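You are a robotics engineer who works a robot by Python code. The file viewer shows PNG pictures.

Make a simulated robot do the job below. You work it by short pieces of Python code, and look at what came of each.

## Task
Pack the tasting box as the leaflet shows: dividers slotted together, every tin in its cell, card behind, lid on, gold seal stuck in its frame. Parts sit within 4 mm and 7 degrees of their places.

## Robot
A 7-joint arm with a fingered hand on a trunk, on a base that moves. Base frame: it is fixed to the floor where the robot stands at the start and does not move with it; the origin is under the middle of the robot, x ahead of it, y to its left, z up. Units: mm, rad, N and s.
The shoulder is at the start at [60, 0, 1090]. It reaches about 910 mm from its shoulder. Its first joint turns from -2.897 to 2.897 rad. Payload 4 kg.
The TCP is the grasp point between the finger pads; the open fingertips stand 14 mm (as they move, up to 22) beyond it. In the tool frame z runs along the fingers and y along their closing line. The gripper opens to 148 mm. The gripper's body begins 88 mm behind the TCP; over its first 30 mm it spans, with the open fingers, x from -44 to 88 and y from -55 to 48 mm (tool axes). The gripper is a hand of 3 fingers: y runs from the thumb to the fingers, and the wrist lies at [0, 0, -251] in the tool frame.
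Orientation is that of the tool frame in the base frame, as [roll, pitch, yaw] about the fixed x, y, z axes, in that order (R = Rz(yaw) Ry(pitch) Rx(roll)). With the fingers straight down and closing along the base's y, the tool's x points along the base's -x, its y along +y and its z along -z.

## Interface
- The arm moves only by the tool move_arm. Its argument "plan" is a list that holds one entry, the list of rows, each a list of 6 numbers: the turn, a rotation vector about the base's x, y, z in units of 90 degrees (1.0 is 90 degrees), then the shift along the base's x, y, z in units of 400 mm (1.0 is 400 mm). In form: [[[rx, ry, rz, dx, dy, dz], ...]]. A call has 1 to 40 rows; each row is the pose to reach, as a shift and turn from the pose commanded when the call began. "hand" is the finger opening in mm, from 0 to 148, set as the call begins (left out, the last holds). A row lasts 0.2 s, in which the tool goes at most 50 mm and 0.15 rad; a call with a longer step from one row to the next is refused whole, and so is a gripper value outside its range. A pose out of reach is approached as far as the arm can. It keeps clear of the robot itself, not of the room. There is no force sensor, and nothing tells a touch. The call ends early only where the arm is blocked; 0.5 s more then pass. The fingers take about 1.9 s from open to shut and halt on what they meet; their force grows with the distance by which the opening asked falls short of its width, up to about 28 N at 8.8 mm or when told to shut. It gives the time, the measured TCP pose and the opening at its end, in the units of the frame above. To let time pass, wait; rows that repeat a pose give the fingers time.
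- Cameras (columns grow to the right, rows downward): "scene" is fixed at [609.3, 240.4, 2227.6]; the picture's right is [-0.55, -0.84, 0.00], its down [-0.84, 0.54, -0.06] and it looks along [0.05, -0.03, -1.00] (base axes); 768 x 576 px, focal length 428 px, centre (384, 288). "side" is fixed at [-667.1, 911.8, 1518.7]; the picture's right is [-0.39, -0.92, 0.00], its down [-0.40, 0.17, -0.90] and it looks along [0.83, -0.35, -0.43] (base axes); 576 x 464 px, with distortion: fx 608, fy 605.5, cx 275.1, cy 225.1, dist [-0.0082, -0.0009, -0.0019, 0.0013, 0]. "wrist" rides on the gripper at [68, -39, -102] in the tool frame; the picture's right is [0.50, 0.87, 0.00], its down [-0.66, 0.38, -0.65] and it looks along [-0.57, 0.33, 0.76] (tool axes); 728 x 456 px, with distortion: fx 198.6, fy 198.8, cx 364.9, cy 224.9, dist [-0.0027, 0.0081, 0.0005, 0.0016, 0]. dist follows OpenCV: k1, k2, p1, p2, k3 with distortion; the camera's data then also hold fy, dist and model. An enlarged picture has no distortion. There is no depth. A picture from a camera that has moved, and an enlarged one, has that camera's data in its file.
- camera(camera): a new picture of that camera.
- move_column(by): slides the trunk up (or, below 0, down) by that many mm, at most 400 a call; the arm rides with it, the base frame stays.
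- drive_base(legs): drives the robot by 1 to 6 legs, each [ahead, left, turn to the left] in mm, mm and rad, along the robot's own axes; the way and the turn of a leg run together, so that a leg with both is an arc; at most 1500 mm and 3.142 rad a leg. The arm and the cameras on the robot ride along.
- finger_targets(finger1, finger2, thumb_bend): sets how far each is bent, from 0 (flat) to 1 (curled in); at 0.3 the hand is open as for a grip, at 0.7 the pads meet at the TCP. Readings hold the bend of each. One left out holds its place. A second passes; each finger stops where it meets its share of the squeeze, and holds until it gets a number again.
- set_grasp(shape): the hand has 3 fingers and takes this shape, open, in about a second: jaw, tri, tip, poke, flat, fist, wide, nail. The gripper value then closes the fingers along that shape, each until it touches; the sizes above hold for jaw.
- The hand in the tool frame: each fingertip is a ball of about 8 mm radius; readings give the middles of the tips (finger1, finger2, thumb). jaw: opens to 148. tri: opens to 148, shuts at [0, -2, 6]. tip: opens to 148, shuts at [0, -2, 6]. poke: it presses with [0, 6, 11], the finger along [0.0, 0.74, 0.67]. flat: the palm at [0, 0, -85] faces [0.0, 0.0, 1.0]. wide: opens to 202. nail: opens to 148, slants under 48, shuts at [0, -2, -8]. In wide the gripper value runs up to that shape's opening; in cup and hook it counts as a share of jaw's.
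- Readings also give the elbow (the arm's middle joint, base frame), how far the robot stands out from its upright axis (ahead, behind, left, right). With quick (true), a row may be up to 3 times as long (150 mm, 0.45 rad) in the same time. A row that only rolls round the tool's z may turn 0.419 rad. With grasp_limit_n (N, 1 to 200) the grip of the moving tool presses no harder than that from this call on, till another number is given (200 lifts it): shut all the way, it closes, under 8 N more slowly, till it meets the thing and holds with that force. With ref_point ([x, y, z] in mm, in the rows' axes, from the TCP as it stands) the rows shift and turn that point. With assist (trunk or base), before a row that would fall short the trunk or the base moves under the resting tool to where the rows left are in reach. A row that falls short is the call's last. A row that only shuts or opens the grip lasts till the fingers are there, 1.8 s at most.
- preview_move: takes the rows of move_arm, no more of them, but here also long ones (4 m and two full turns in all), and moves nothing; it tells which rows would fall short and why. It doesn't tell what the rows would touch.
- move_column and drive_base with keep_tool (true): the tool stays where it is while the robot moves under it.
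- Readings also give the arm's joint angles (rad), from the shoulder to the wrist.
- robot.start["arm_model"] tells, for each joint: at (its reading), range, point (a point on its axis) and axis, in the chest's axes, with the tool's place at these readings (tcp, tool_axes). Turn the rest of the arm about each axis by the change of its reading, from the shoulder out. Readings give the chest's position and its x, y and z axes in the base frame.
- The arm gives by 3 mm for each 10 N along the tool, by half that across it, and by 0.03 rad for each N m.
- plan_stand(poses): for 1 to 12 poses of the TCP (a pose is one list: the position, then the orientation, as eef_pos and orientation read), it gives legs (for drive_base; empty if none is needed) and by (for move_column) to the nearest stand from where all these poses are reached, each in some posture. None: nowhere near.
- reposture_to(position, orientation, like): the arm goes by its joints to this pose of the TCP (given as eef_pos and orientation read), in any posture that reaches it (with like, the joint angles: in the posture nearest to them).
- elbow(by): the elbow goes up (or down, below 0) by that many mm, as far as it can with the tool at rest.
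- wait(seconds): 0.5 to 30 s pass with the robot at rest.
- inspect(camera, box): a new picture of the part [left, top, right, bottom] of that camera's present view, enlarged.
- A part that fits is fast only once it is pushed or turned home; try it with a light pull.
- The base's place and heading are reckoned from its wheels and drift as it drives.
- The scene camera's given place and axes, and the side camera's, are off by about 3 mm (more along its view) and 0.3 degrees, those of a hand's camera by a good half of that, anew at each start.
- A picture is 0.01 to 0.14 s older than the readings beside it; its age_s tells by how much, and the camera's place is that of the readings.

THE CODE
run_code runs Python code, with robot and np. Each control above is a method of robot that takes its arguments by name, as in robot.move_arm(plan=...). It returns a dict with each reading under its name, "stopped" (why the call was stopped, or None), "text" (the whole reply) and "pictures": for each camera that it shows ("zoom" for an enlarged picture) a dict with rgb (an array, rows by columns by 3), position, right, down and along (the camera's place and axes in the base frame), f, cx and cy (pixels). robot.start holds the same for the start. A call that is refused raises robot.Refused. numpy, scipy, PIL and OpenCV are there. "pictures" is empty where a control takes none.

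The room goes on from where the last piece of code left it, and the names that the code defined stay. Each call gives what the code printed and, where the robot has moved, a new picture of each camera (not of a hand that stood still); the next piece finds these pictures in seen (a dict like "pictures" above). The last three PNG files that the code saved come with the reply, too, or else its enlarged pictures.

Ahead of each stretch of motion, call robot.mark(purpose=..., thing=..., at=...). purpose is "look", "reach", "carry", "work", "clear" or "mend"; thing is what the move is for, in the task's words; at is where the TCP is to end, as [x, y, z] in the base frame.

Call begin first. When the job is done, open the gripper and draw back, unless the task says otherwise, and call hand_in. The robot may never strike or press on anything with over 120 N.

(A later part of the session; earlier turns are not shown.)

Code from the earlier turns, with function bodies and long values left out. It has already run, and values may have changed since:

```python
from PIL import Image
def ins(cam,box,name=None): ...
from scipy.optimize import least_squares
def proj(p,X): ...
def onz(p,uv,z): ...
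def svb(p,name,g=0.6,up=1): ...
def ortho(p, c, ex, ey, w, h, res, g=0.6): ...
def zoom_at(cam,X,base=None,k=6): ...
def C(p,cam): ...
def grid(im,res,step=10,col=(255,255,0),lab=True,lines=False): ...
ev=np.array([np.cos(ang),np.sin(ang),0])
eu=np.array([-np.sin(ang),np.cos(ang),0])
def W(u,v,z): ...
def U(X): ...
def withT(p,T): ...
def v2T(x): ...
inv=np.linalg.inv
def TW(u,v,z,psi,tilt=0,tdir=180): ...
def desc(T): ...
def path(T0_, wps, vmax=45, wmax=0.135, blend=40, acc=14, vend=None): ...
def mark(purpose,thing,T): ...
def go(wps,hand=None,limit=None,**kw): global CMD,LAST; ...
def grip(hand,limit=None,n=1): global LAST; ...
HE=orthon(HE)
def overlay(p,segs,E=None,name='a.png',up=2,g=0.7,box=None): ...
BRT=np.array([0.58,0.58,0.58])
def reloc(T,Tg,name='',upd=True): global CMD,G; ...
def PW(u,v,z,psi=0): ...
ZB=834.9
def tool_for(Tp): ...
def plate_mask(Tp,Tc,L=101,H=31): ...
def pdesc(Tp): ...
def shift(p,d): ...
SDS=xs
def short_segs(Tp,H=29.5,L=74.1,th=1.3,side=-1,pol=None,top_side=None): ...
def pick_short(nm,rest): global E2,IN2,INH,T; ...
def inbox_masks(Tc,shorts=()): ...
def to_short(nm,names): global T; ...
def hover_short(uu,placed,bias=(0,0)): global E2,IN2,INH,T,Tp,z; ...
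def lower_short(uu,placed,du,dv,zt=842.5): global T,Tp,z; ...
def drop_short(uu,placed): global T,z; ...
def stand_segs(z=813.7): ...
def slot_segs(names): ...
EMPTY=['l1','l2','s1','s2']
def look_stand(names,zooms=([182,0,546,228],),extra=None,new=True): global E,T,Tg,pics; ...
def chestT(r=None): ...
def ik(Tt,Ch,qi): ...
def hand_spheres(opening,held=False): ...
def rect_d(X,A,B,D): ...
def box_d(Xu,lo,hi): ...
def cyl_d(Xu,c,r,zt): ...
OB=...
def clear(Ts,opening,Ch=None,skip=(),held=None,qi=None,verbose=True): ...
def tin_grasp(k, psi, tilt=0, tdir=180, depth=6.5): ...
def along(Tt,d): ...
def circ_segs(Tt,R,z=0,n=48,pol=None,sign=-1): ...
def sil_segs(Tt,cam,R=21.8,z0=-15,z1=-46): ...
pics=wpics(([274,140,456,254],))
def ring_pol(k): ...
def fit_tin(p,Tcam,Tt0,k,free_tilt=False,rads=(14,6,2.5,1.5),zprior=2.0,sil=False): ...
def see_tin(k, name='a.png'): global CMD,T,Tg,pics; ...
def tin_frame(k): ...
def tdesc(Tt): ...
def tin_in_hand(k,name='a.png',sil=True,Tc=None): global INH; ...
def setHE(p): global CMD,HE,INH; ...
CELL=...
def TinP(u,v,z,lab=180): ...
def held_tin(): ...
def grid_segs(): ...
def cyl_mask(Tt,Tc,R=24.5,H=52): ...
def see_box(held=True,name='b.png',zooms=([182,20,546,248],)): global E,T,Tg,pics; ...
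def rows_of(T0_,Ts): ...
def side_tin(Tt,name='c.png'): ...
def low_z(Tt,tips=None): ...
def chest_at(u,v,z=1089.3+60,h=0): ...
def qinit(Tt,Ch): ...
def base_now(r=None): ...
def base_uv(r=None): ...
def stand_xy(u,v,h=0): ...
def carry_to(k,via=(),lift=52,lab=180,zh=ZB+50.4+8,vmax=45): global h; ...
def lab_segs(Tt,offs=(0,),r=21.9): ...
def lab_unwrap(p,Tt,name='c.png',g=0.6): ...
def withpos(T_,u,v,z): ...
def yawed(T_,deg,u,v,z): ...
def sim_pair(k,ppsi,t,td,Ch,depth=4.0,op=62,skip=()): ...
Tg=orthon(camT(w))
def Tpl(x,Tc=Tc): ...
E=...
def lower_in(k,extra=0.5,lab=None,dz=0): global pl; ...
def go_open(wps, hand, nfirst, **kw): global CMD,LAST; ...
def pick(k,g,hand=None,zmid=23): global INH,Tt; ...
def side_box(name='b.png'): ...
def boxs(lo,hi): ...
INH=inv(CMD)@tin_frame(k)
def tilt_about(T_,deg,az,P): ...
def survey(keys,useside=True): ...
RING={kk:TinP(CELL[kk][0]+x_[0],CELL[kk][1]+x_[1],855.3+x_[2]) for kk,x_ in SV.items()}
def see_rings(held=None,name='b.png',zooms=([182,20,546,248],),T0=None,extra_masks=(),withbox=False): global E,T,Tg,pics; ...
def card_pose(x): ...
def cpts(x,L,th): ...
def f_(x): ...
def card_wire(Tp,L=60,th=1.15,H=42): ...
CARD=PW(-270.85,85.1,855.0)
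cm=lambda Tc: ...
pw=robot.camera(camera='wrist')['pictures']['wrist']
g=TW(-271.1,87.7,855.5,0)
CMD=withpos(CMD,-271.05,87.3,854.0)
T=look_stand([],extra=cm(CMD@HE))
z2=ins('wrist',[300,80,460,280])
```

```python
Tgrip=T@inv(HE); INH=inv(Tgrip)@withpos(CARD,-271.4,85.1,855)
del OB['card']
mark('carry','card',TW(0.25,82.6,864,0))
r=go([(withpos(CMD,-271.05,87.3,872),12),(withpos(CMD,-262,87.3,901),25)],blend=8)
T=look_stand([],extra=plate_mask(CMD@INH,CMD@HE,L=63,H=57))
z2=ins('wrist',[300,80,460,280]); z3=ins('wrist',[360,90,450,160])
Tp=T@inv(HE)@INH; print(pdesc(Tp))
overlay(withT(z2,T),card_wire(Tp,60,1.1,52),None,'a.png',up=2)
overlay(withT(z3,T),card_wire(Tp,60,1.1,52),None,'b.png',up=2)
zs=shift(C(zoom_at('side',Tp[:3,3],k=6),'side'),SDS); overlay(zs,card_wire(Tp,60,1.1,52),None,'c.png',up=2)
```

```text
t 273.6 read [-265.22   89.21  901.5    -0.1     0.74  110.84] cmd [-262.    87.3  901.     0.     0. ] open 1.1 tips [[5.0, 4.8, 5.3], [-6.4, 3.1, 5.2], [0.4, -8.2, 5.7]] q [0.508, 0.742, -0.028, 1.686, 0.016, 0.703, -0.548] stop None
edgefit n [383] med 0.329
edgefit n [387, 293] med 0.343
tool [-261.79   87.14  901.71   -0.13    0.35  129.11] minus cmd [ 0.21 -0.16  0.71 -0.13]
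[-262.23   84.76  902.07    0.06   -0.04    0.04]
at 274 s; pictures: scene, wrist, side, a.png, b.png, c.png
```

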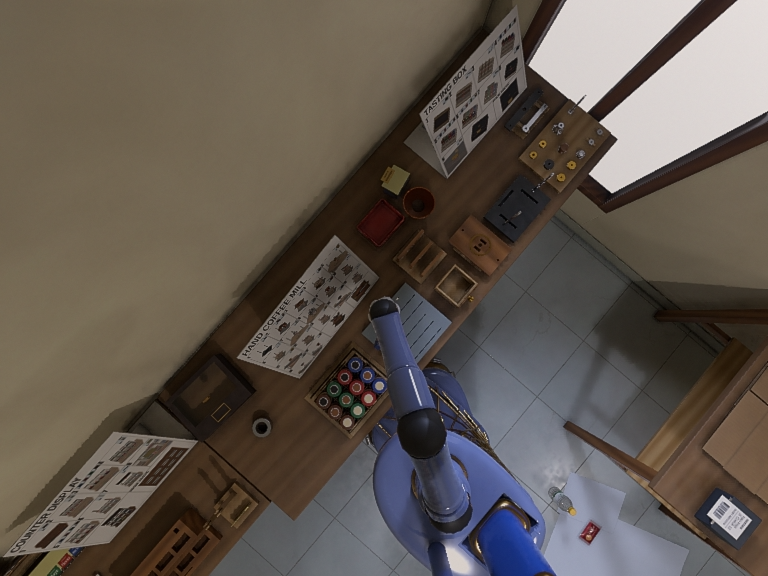

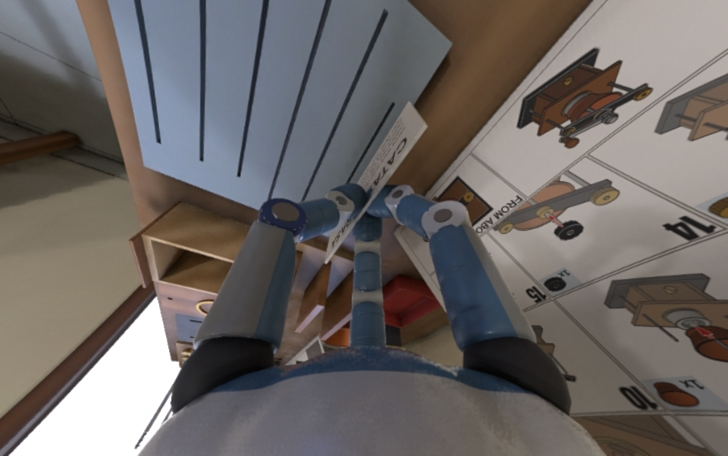

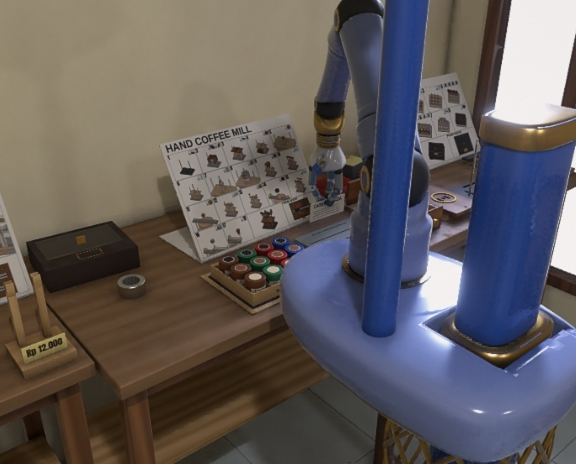

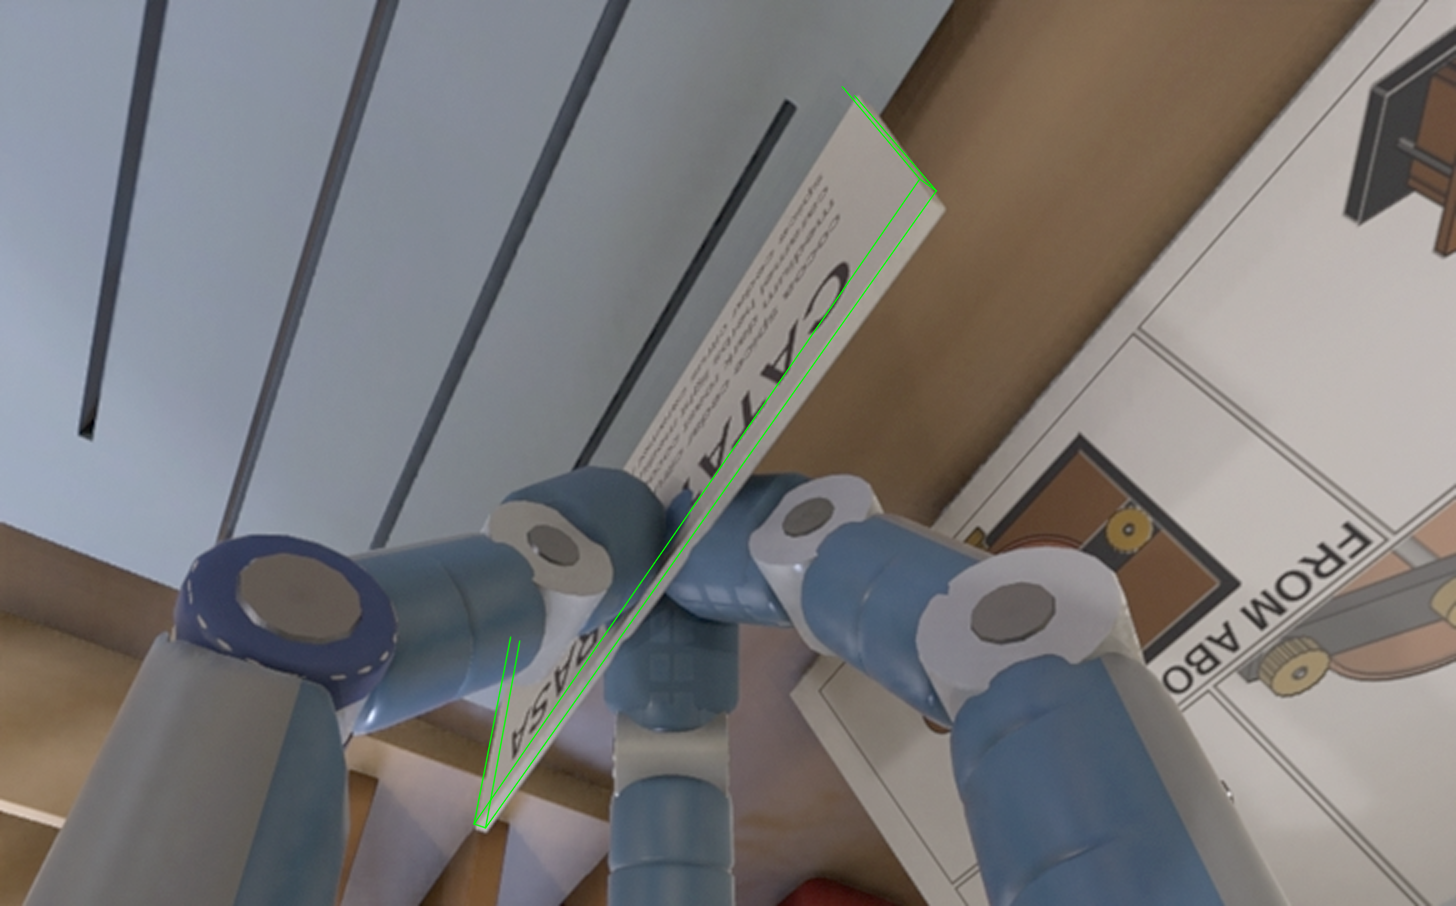

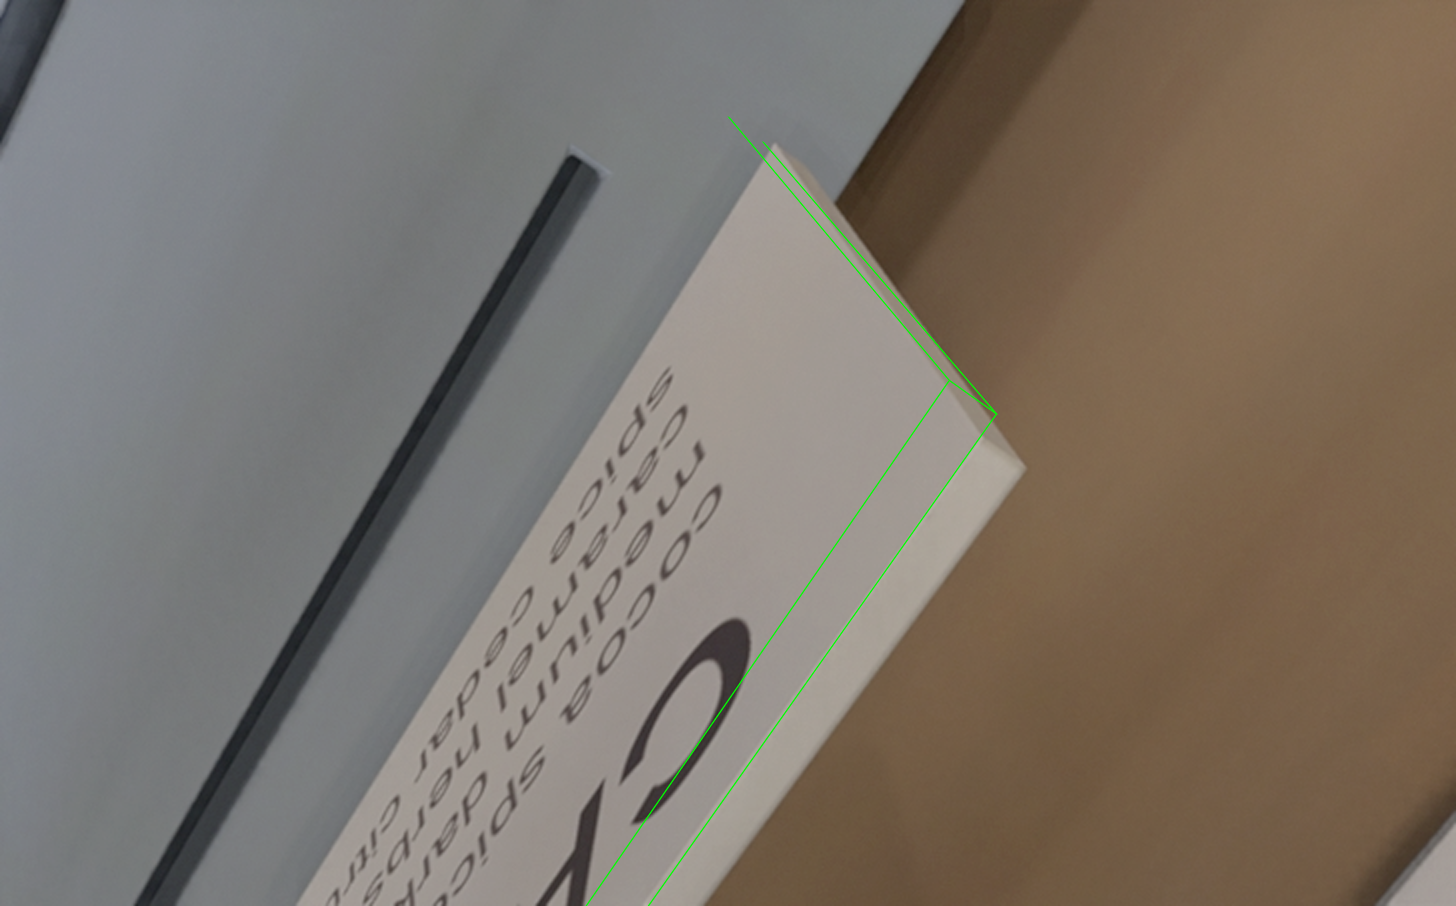

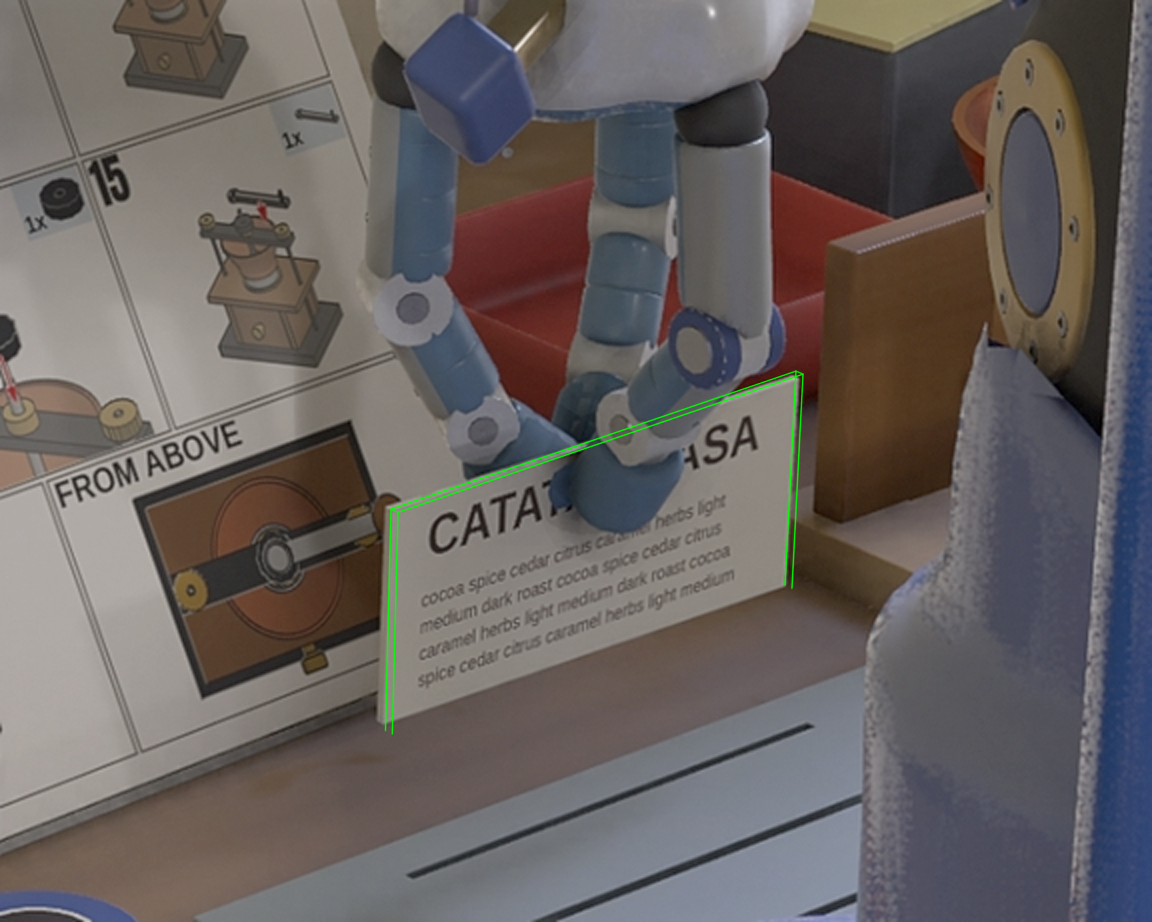

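```python
def card_segs_for(Tp,cam,L=60,th=1.0,H=50):
    # visible edges of the card for this camera, no polarity
    o=(inv(Tp)@np.r_[cam['position'],1])[:3]; f=lambda a,b,c:(Tp@[a,b,c,1])[:3]
    sy=np.sign(o[1]); S=[]; e=2
    ex,ey,ez_=Tp[:3,0],Tp[:3,1],Tp[:3,2]
    S.append((f(-L+e,-sy*th,0),f(L-e,-sy*th,0),(sy*ey,BRT)))          # far top edge
    S.append((f(-L+e,sy*th,-H),f(L-e,sy*th,-H),(ez_,BRT)))            # near bottom edge
    for a in (-1,1):
        y=-sy*th if a*o[0]>L else sy*th
        S.append((f(a*L,y,-e),f(a*L,y,-H+e),(-a*ex,BRT)))
        S.append((f(a*L,-th,0),f(a*L,th,0),None) if False else S[-1])
    return S[:3]+S[4:5]
zsc=C(zoom_at('scene',Tp[:3,3],k=6),'scene')
overlay(zsc,card_wire(Tp,60,1.0,50)+stand_segs(),None,'c.png',up=2)
z4=ins('wrist',[305,200,395,270]); overlay(withT(z4,T),card_wire(Tp,60,1.0,50),None,'b.png',up=2)
overlay(zs,stand_segs()+slot_segs(EMPTY),None,'a.png',up=2)
print((inv(Tp)@T)[:3,3], (inv(Tp)@np.r_[zs['position'],1]))
```

```text
[-67.47 -35.8  101.26] [-1010.28 -1037.75   618.17     1.  ]
at 274 s; pictures: c.png, b.png, a.png
```

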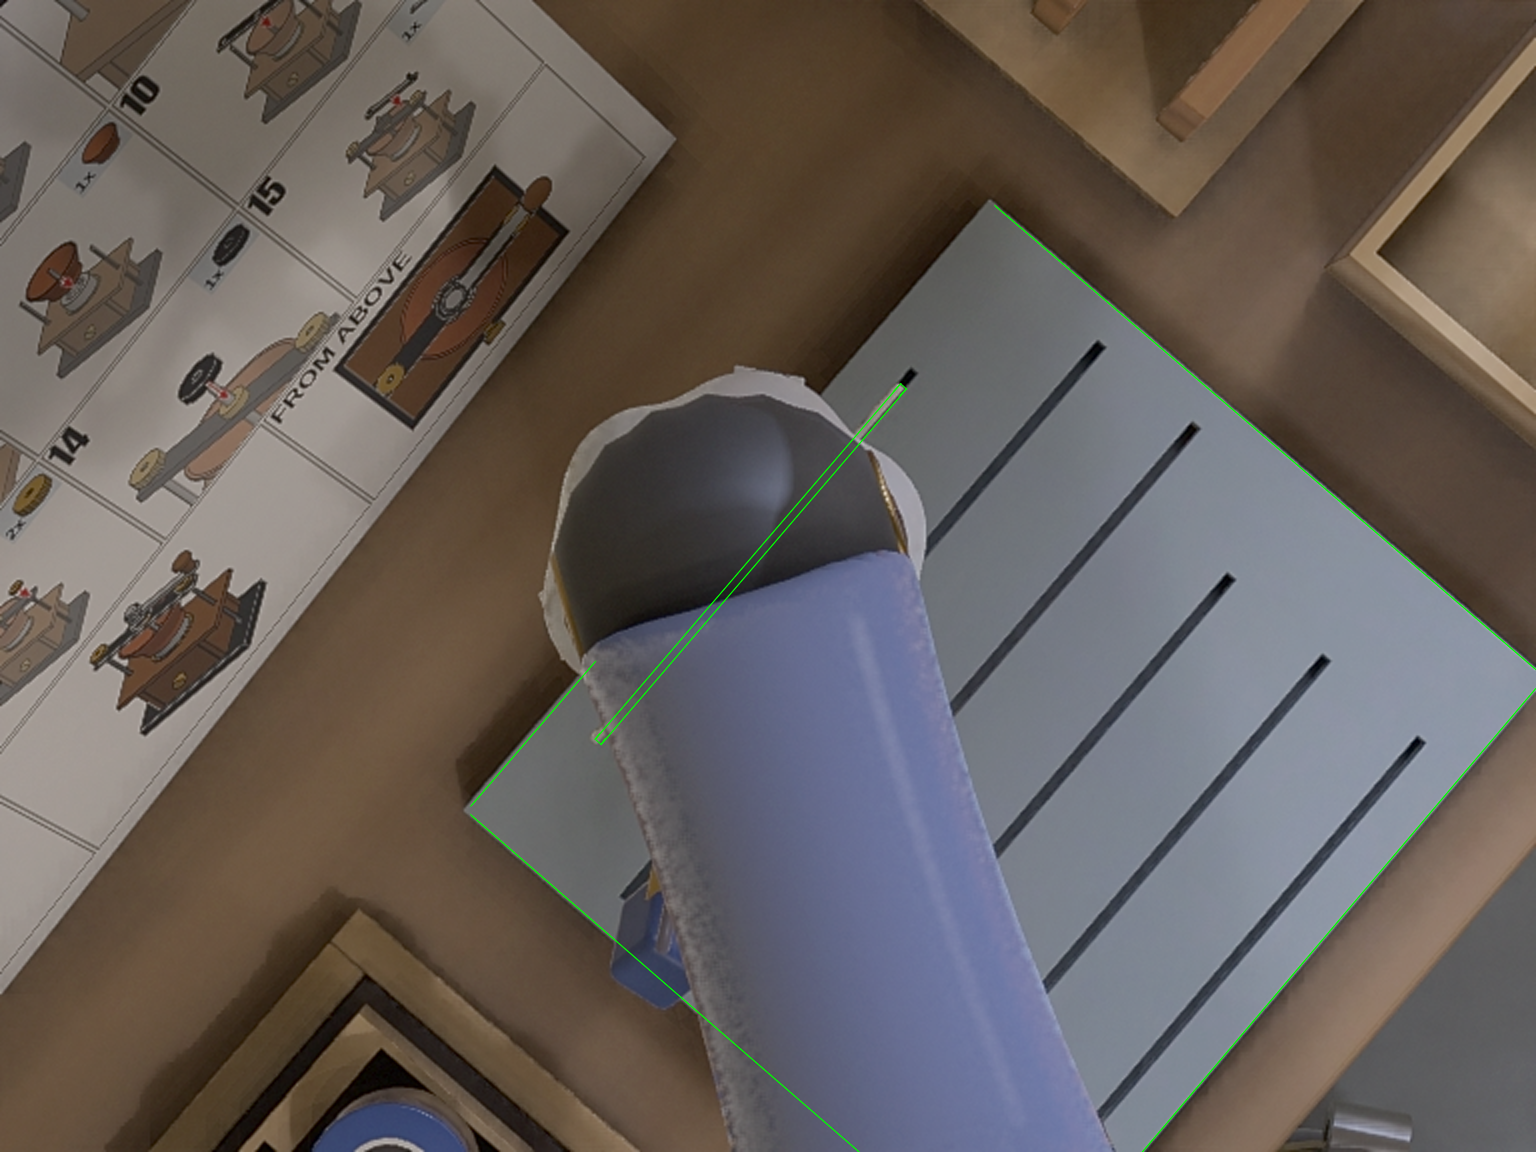

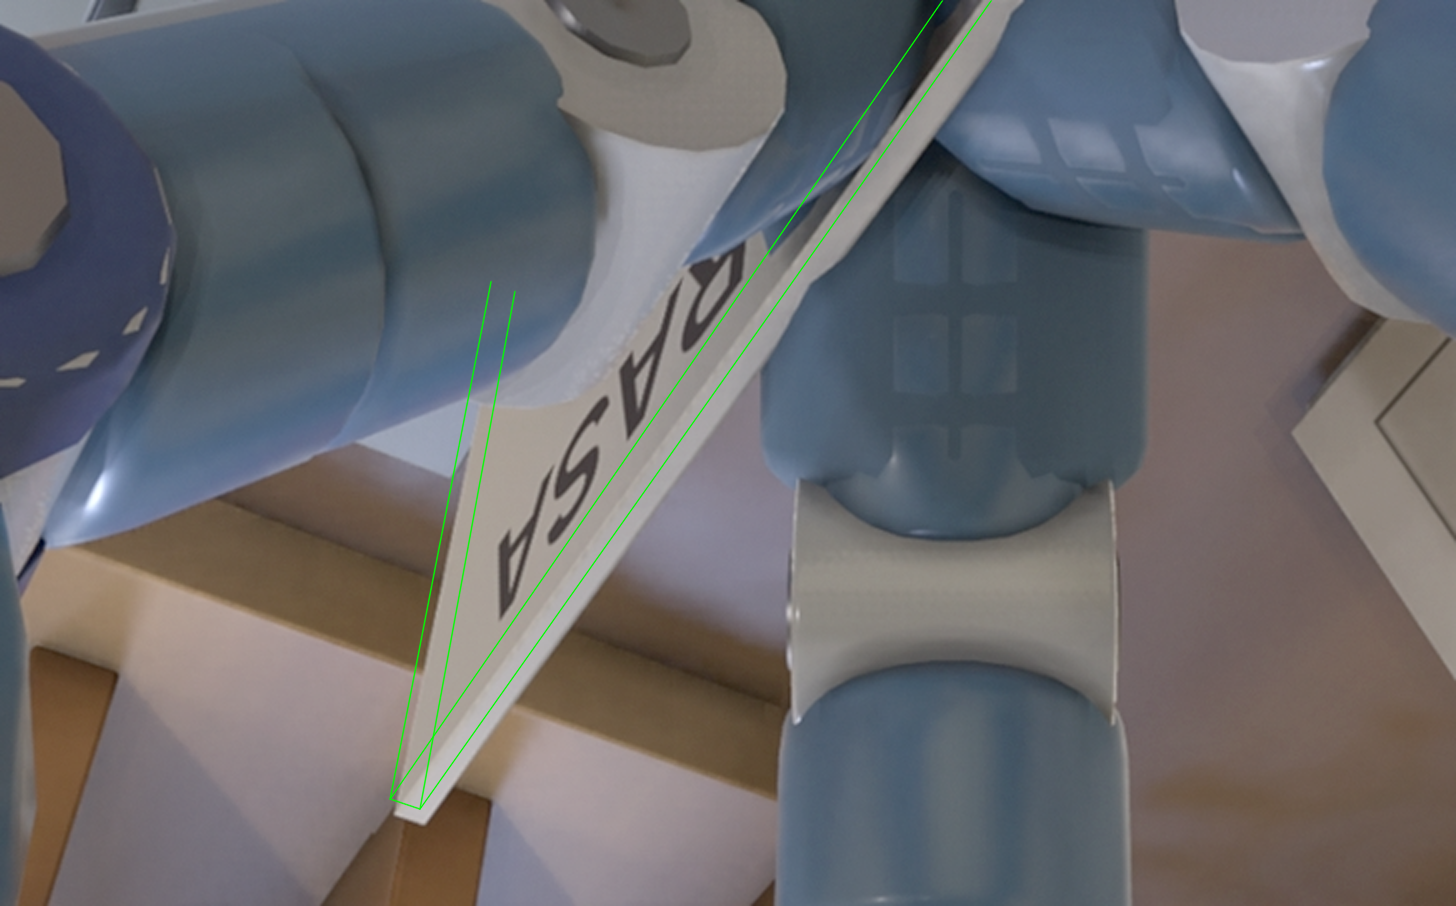

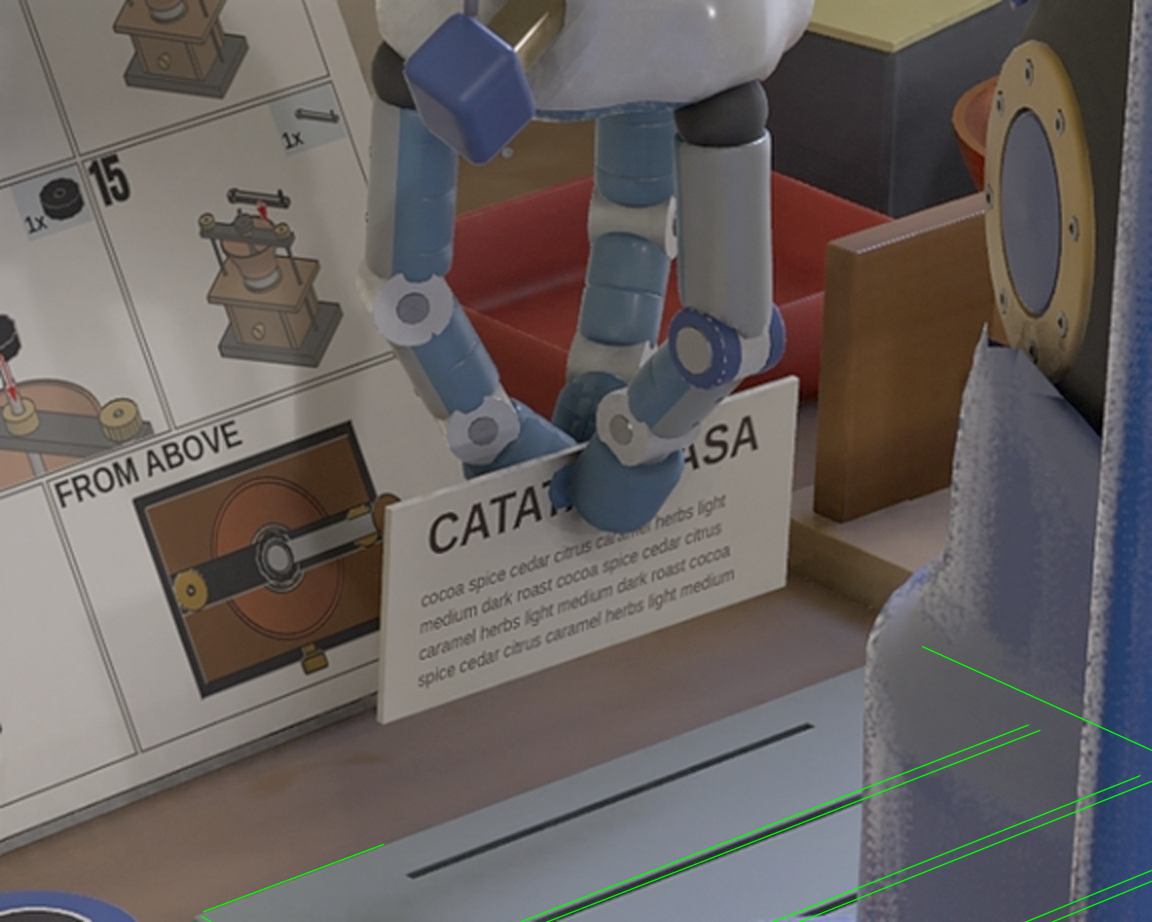

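```python
def px(q,up=2): return (np.array(q,float)+0.5)/up-0.5
w3,w4,w2=withT(z3,T),withT(z4,T),withT(z2,T)
OBS=[(w3,(-1,1,0),(1026,468),1),(w3,(-1,-1,0),(982,436),1),(w3,(-1,-1,-1),(772,143),1),(w3,(-1,1,-1),(810,170),0.3),
     (w4,(1,-1,0),(396,815),1),(w4,(1,1,0),(425,825),1),
     ('s',(-1,1,0),(387,504),1),('s',(-1,-1,0),(394,508),1),('s',(-1,-1,-1),(384,724),1),('s',(-1,1,-1),(377,720),1),('s',(1,-1,0),(799,379),1),('s',(1,-1,-1),(786,586),1),
     (zsc,(1,0,0),(903,386),1),(zsc,(-1,0,0),(597,742),0.7)]
def cres(x):
    P=Tp@v2T(x[:6]); L,th,H=x[6:9]; r=[]
    for c,a,q,w in OBS:
        if isinstance(c,str): c=shift(zs,x[9]*zs['right']+x[10]*zs['down'])
        X=(P@[a[0]*L,a[1]*th,a[2]*H,1])[:3]; mmpp=((X-c['position'])@c['along'])/c['f']
        r+=list(w*(proj(c,X)-px(q))*mmpp/0.25)
    return np.r_[r,x[9:11]/0.7]
s=least_squares(cres,np.r_[np.zeros(6),60,1,50,0,0]); x=s.x
print(x[:3],np.degrees(x[3:6]),x[6:]); print((s.fun*0.25).round(2))
print(np.sqrt(np.diag(inv(s.jac.T@s.jac))).round(3))
Tp1=Tp@v2T(x[:6]); print(pdesc(Tp1))
```

```text
[0.18 0.65 1.96] [ 0.6   0.83 -0.32] [59.79  1.07 50.5   0.43 -2.09]
[ 0.05 -0.27 -0.03 -0.31 -0.08  0.01 -0.09 -0.02 -0.31 -0.11 -0.13 -0.04  0.05  0.06 -0.01 -0.1   0.05 -0.14  0.13 -0.02  0.11 -0.2  -0.28  0.14
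 -0.23 -0.23 -0.26 -0.7   0.16 -0.74]
[0.14 0.12 0.26 0.   0.   0.   0.11 0.1  0.25 0.15 0.26]
[-262.41   85.41  904.04    0.65    0.8    -0.27]
at 274 s; pictures: none, as the robot has not moved
```

```python
reloc(T,Tg,'card lifted'); CL,CT,CH=59.8,1.07,50.5
INH=inv(T@inv(HE))@Tp1; print(INH.round(3))
def CardP(u,v,zb,roll=0,yaw=0,lean=0):
    # (u,v,zb): middle of the bottom edge
    return PW(u,v,zb,yaw)@v2T([0,0,0,np.radians(lean),np.radians(roll),0])@v2T([0,0,CH,0,0,0])
def cardinfo(P):
    for nm,a in (('botL',(-CL,0,-CH)),('botR',(CL,0,-CH)),('topL',(-CL,0,0)),('topR',(CL,0,0))): print(nm,U((P@np.r_[a,1])[:3]).round(2),end=' ')
    print(pdesc(P)[3:].round(2))
h=tool_for(CardP(0.25,80.3,842,roll=-1.5)); cardinfo(h@INH); print(desc(h))
wps=[withpos(h,-200,87,908),withpos(h,-12,83.5,909),(h,16)]
Ts=path(CMD,wps,blend=[40,14]); clear(Ts,2); print(len(Ts))
for t_ in Ts[-7:]: cardinfo(t_@INH)
```

```text
vision [-261.79   87.14  901.71   -0.13    0.35  129.11] | minus cmd [ 0.21 -0.16  0.71 -0.13]
[[-1.   -0.   -0.02 -0.63]
 [-0.    1.   -0.01 -1.72]
 [ 0.02 -0.01 -1.   -2.33]
 [ 0.    0.    0.    1.  ]]
botL [ 60.03  80.3  840.43] botR [-59.53  80.3  843.57] topL [ 61.35  80.3  890.92] topR [-58.21  80.3  894.05] [-0.  -1.5 -0. ]
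[  2.1   82.   890.11   0.14   2.6   80.41]
ik err 0.0 q4 min 1.72 q7 -0.5 0.13 [((19.0, 9, 44), 'grD'), ((19.9, 9, 44), 'rdD')]
10
botL [-93.5   84.39 858.58] botR [-213.06   84.39  861.71] topL [-92.18  84.39 909.06] topR [-211.74   84.39  912.19] [ 0.  -1.5  0. ]
botL [-50.97  83.6  858.81] botR [-170.53   83.6   861.94] topL [-49.65  83.6  909.29] topR [-169.21   83.6   912.42] [ 0.  -1.5  0. ]
botL [ -8.71  82.82 859.03] botR [-128.27   82.82  862.16] topL [ -7.39  82.82 909.51] topR [-126.95   82.82  912.64] [ 0.  -1.5  0. ]
botL [ 25.    82.19 859.21] botR [-94.56  82.19 862.34] topL [ 26.32  82.19 909.69] topR [-93.24  82.19 912.82] [ 0.  -1.5  0. ]
botL [ 44.73  81.63 856.39] botR [-74.83  81.63 859.53] topL [ 46.05  81.63 906.88] topR [-73.5   81.63 910.01] [ 0.  -1.5  0. ]
botL [ 55.11  80.82 847.02] botR [-64.45  80.82 850.15] topL [ 56.43  80.82 897.51] topR [-63.13  80.82 900.64] [ 0.  -1.5  0. ]
botL [ 60.03  80.3  840.43] botR [-59.53  80.3  843.57] topL [ 61.35  80.3  890.92] topR [-58.21  80.3  894.05] [ 0.  -1.5  0. ]
at 274 s; pictures: none, as the robot has not moved
```

```python
mark('carry','card',tool_for(CardP(0.25,80,814)))
r=go(wps,blend=[40,14])
RING['rdL']=TinP(CELL['rdL'][0]+1.63,CELL['rdL'][1]+0.52,855.4); RING['blL']=TinP(CELL['blL'][0]-0.09,CELL['blL'][1]+0.1,855.4)
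print(U(RING['rdL'][:3,3]),U(RING['grL'][:3,3]))
T=see_rings(extra_masks=[plate_mask(CMD@INH,CMD@HE,L=63,H=54)])
Tp=T@inv(HE)@INH; cardinfo(Tp)
slotw=[(W(-61,v,ZB),W(61.5,v,ZB)) for v in (77.85,82.2)]+[(W(u,77.85,ZB),W(u,82.2,ZB)) for u in (-61,61.5)]
z3=ins('wrist',[360,90,450,160]); overlay(withT(z3,T),card_wire(Tp,CL,CT,CH)+slotw,None,'a.png',up=2)
zsc=C(zoom_at('scene',W(0,60,850),k=6),'scene'); overlay(zsc,card_wire(Tp,CL,CT,CH)+slotw,None,'c.png',up=2)
```

```text
t 276.2 read [ -1.49  84.22 891.05   0.51   2.92  79.66] cmd [  2.1   82.   890.11   0.14   2.6 ] open 1.1 tips [[5.0, 4.8, 5.3], [-6.4, 3.1, 5.2], [0.4, -8.2, 5.7]] q [-0.14, 0.632, -0.101, 1.981, 0.017, 0.546, 0.026] stop None
[-23.57 -50.28 855.4 ] [ 26.66 -48.83 855.36]
edgefit n [710, 496] med 0.146
tool [  4.05  82.01 889.07   0.35   3.02  78.67] minus cmd [ 1.95  0.   -1.05  0.21]
botL [ 61.63  79.94 838.99] botR [-57.91  80.39 842.95] topL [ 63.3   80.09 889.46] topR [-56.23  80.54 893.43] [-0.17 -1.9   0.21]
at 276 s; pictures: scene, wrist, side, b.png, a.png, c.png
```

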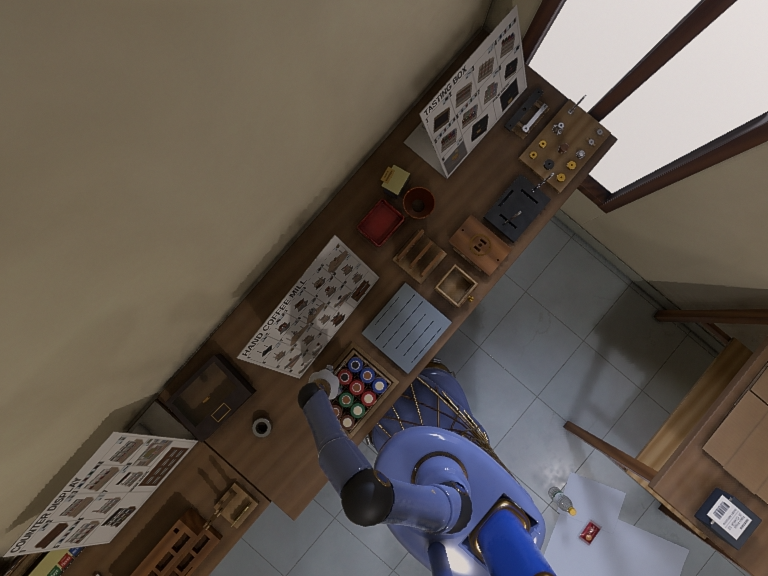

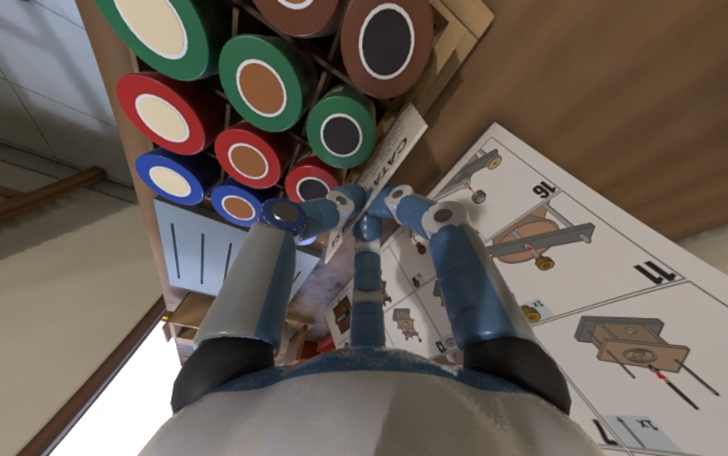

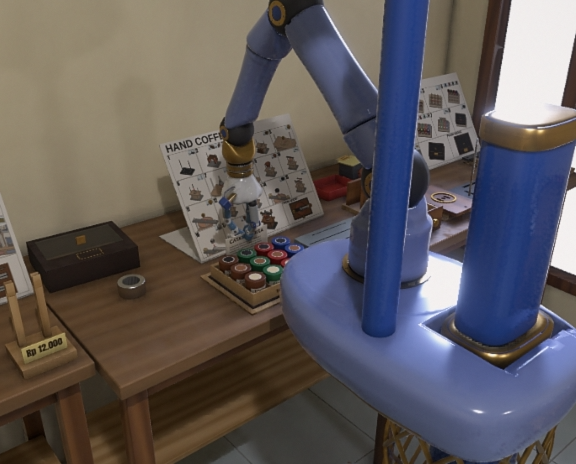

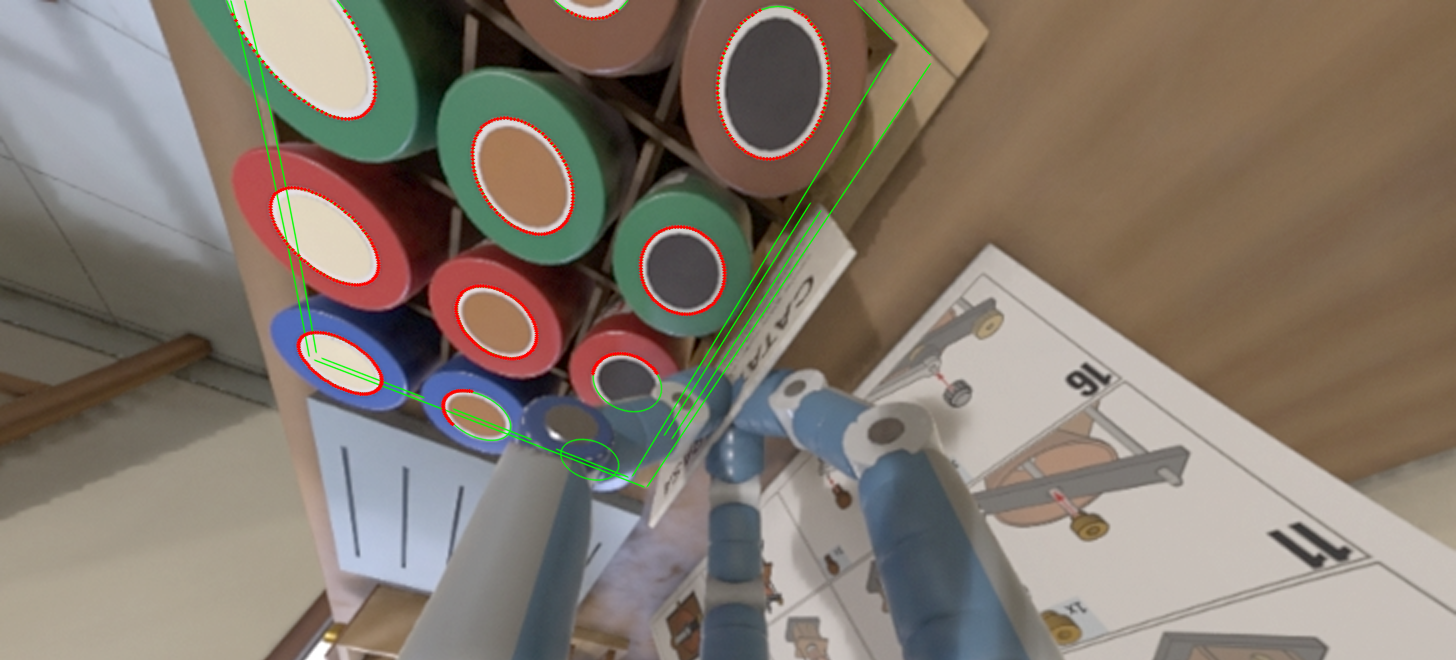

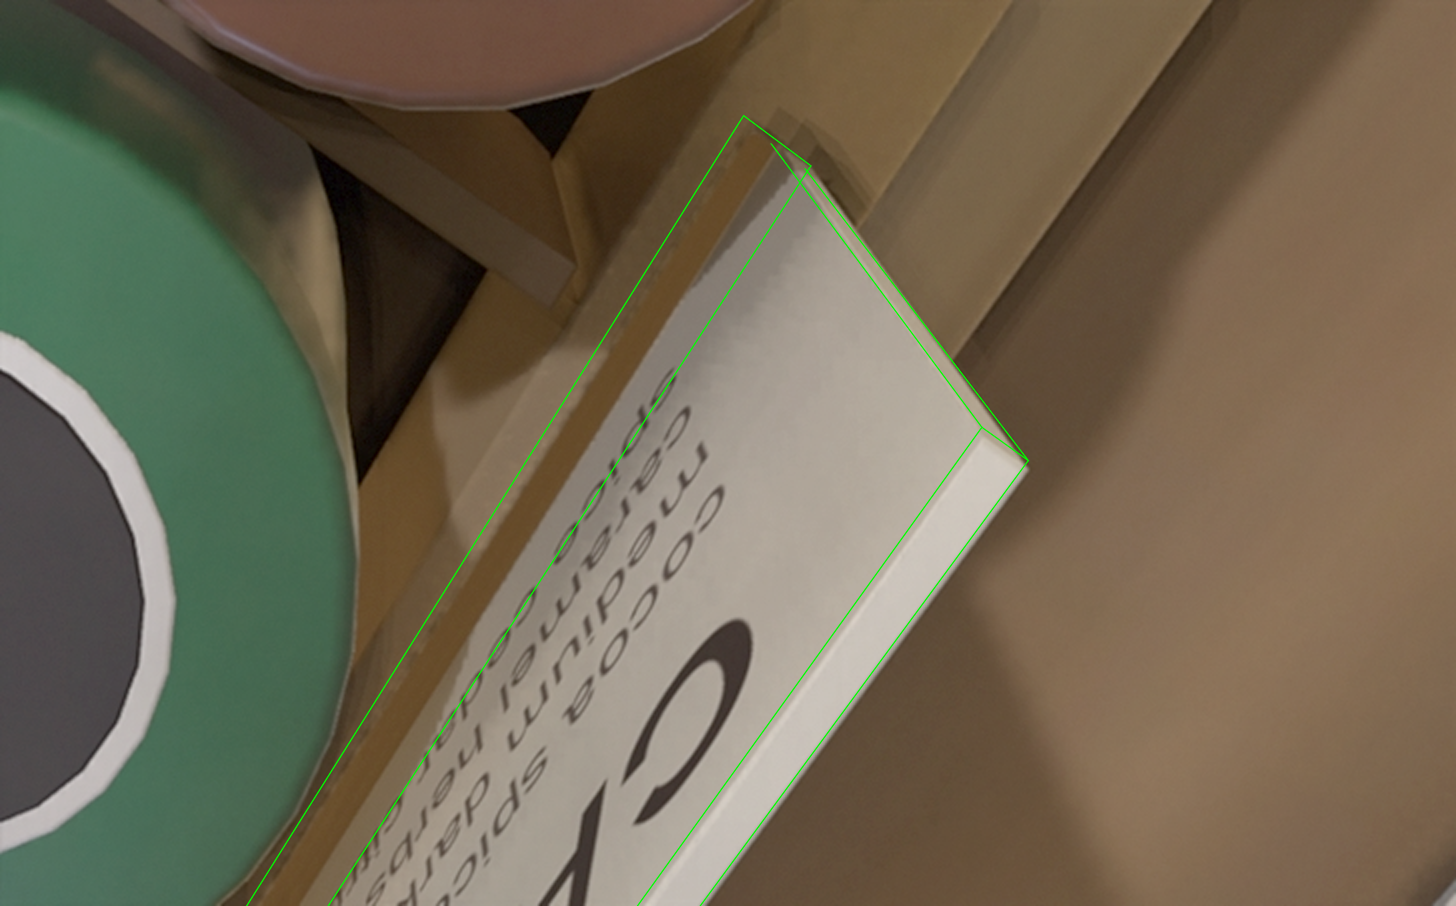

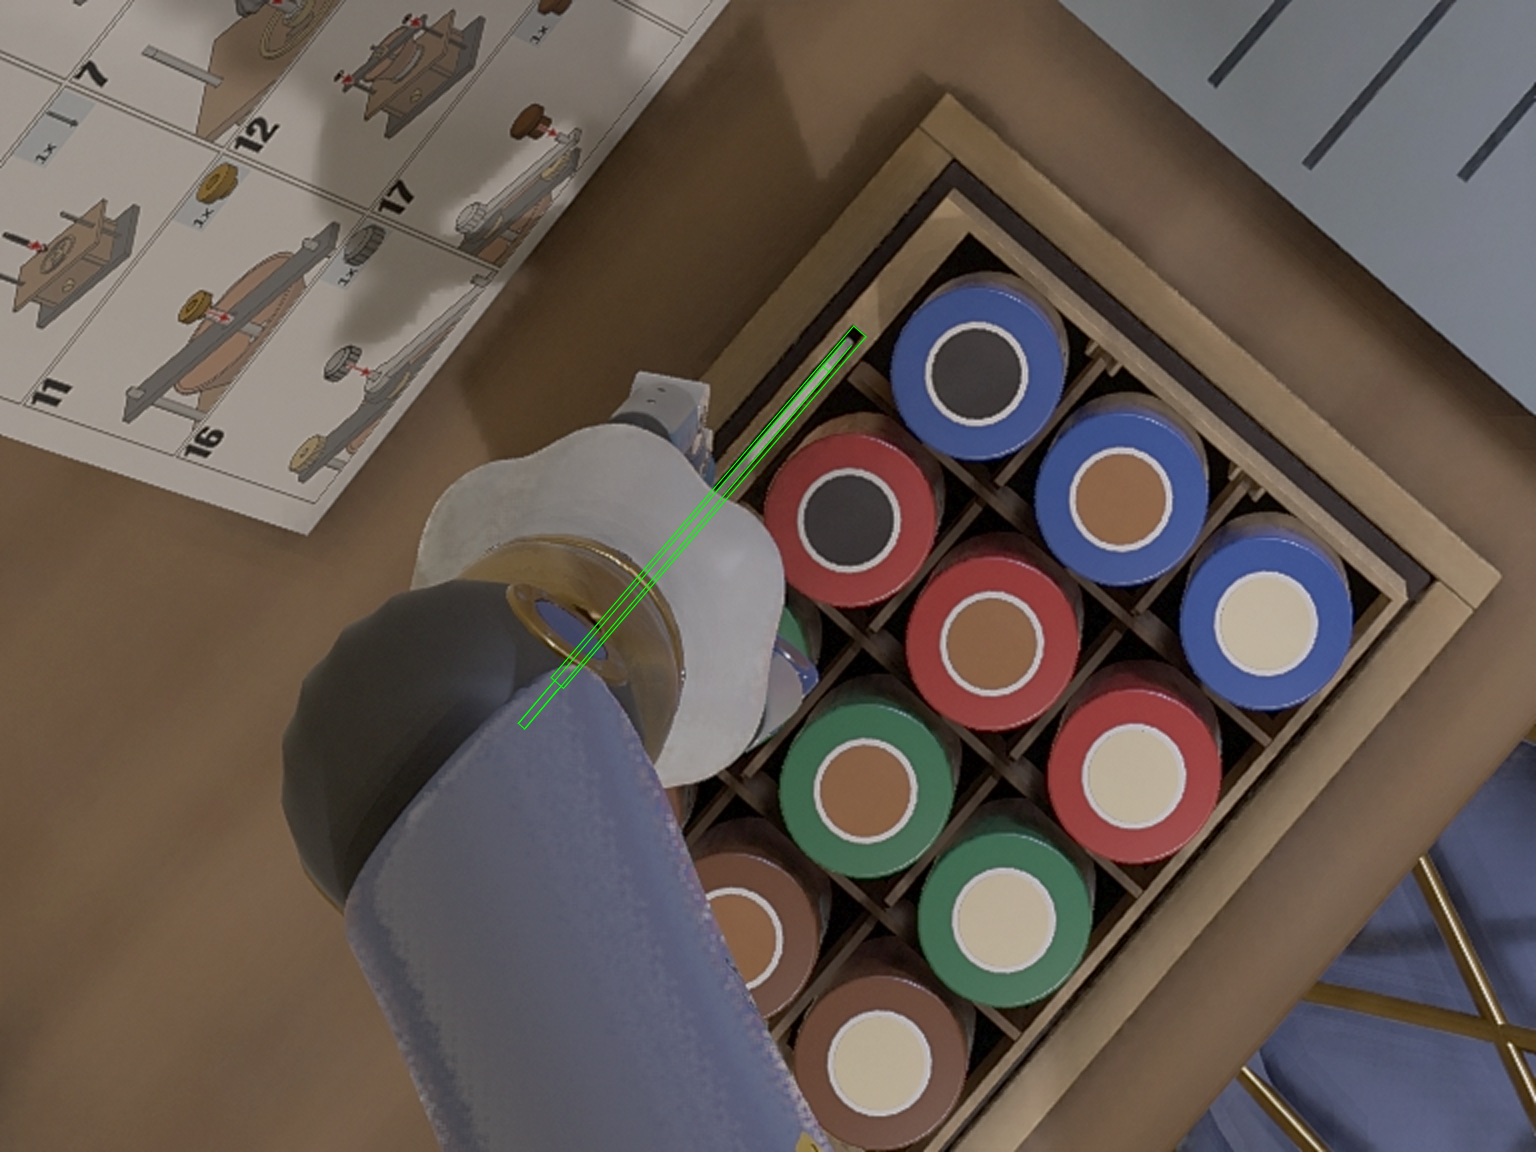

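```python
z5=ins('wrist',[380,88,440,128])
im=grid(ortho(withT(z5,T),W(55,80,ZB),-eu,-ev,36,24,0.03,g=0.55),0.03,step=1); Image.fromarray(im).save('a.png')
zsc=C(zoom_at('scene',W(-50,80,850),k=6),'scene')
im=grid(ortho(zsc,W(-50,80,ZB),-eu,-ev,48,24,0.04,g=0.6),0.04,step=1); Image.fromarray(im).save('b.png')
zs=shift(C(zoom_at('side',W(0,80,870),k=6),'side'),SDS); overlay(zs,card_wire(Tp,CL,CT,CH)+slotw,None,'c.png',up=2)
print(U(zsc['position']))
for nm,a in (('botR',(CL,0,-CH)),('topR',(CL,0,0))):
    X=(Tp@np.r_[a,1])[:3]; print(nm,U(onz(zsc,proj(zsc,X),ZB)))
X=(Tp@np.r_[-CL,-CT,-CH,1])[:3]; print(U(X),U(onz(withT(z5,T),proj(withT(z5,T),X),ZB)))
```

```text
[-252.64   87.74 2221.94]
botR [-56.82  80.34 834.9 ]
topR [-47.63  80.21 834.9 ]
[ 61.62  78.87 839.  ] [ 61.24  79.82 834.9 ]
at 276 s; pictures: a.png, b.png, c.png
```

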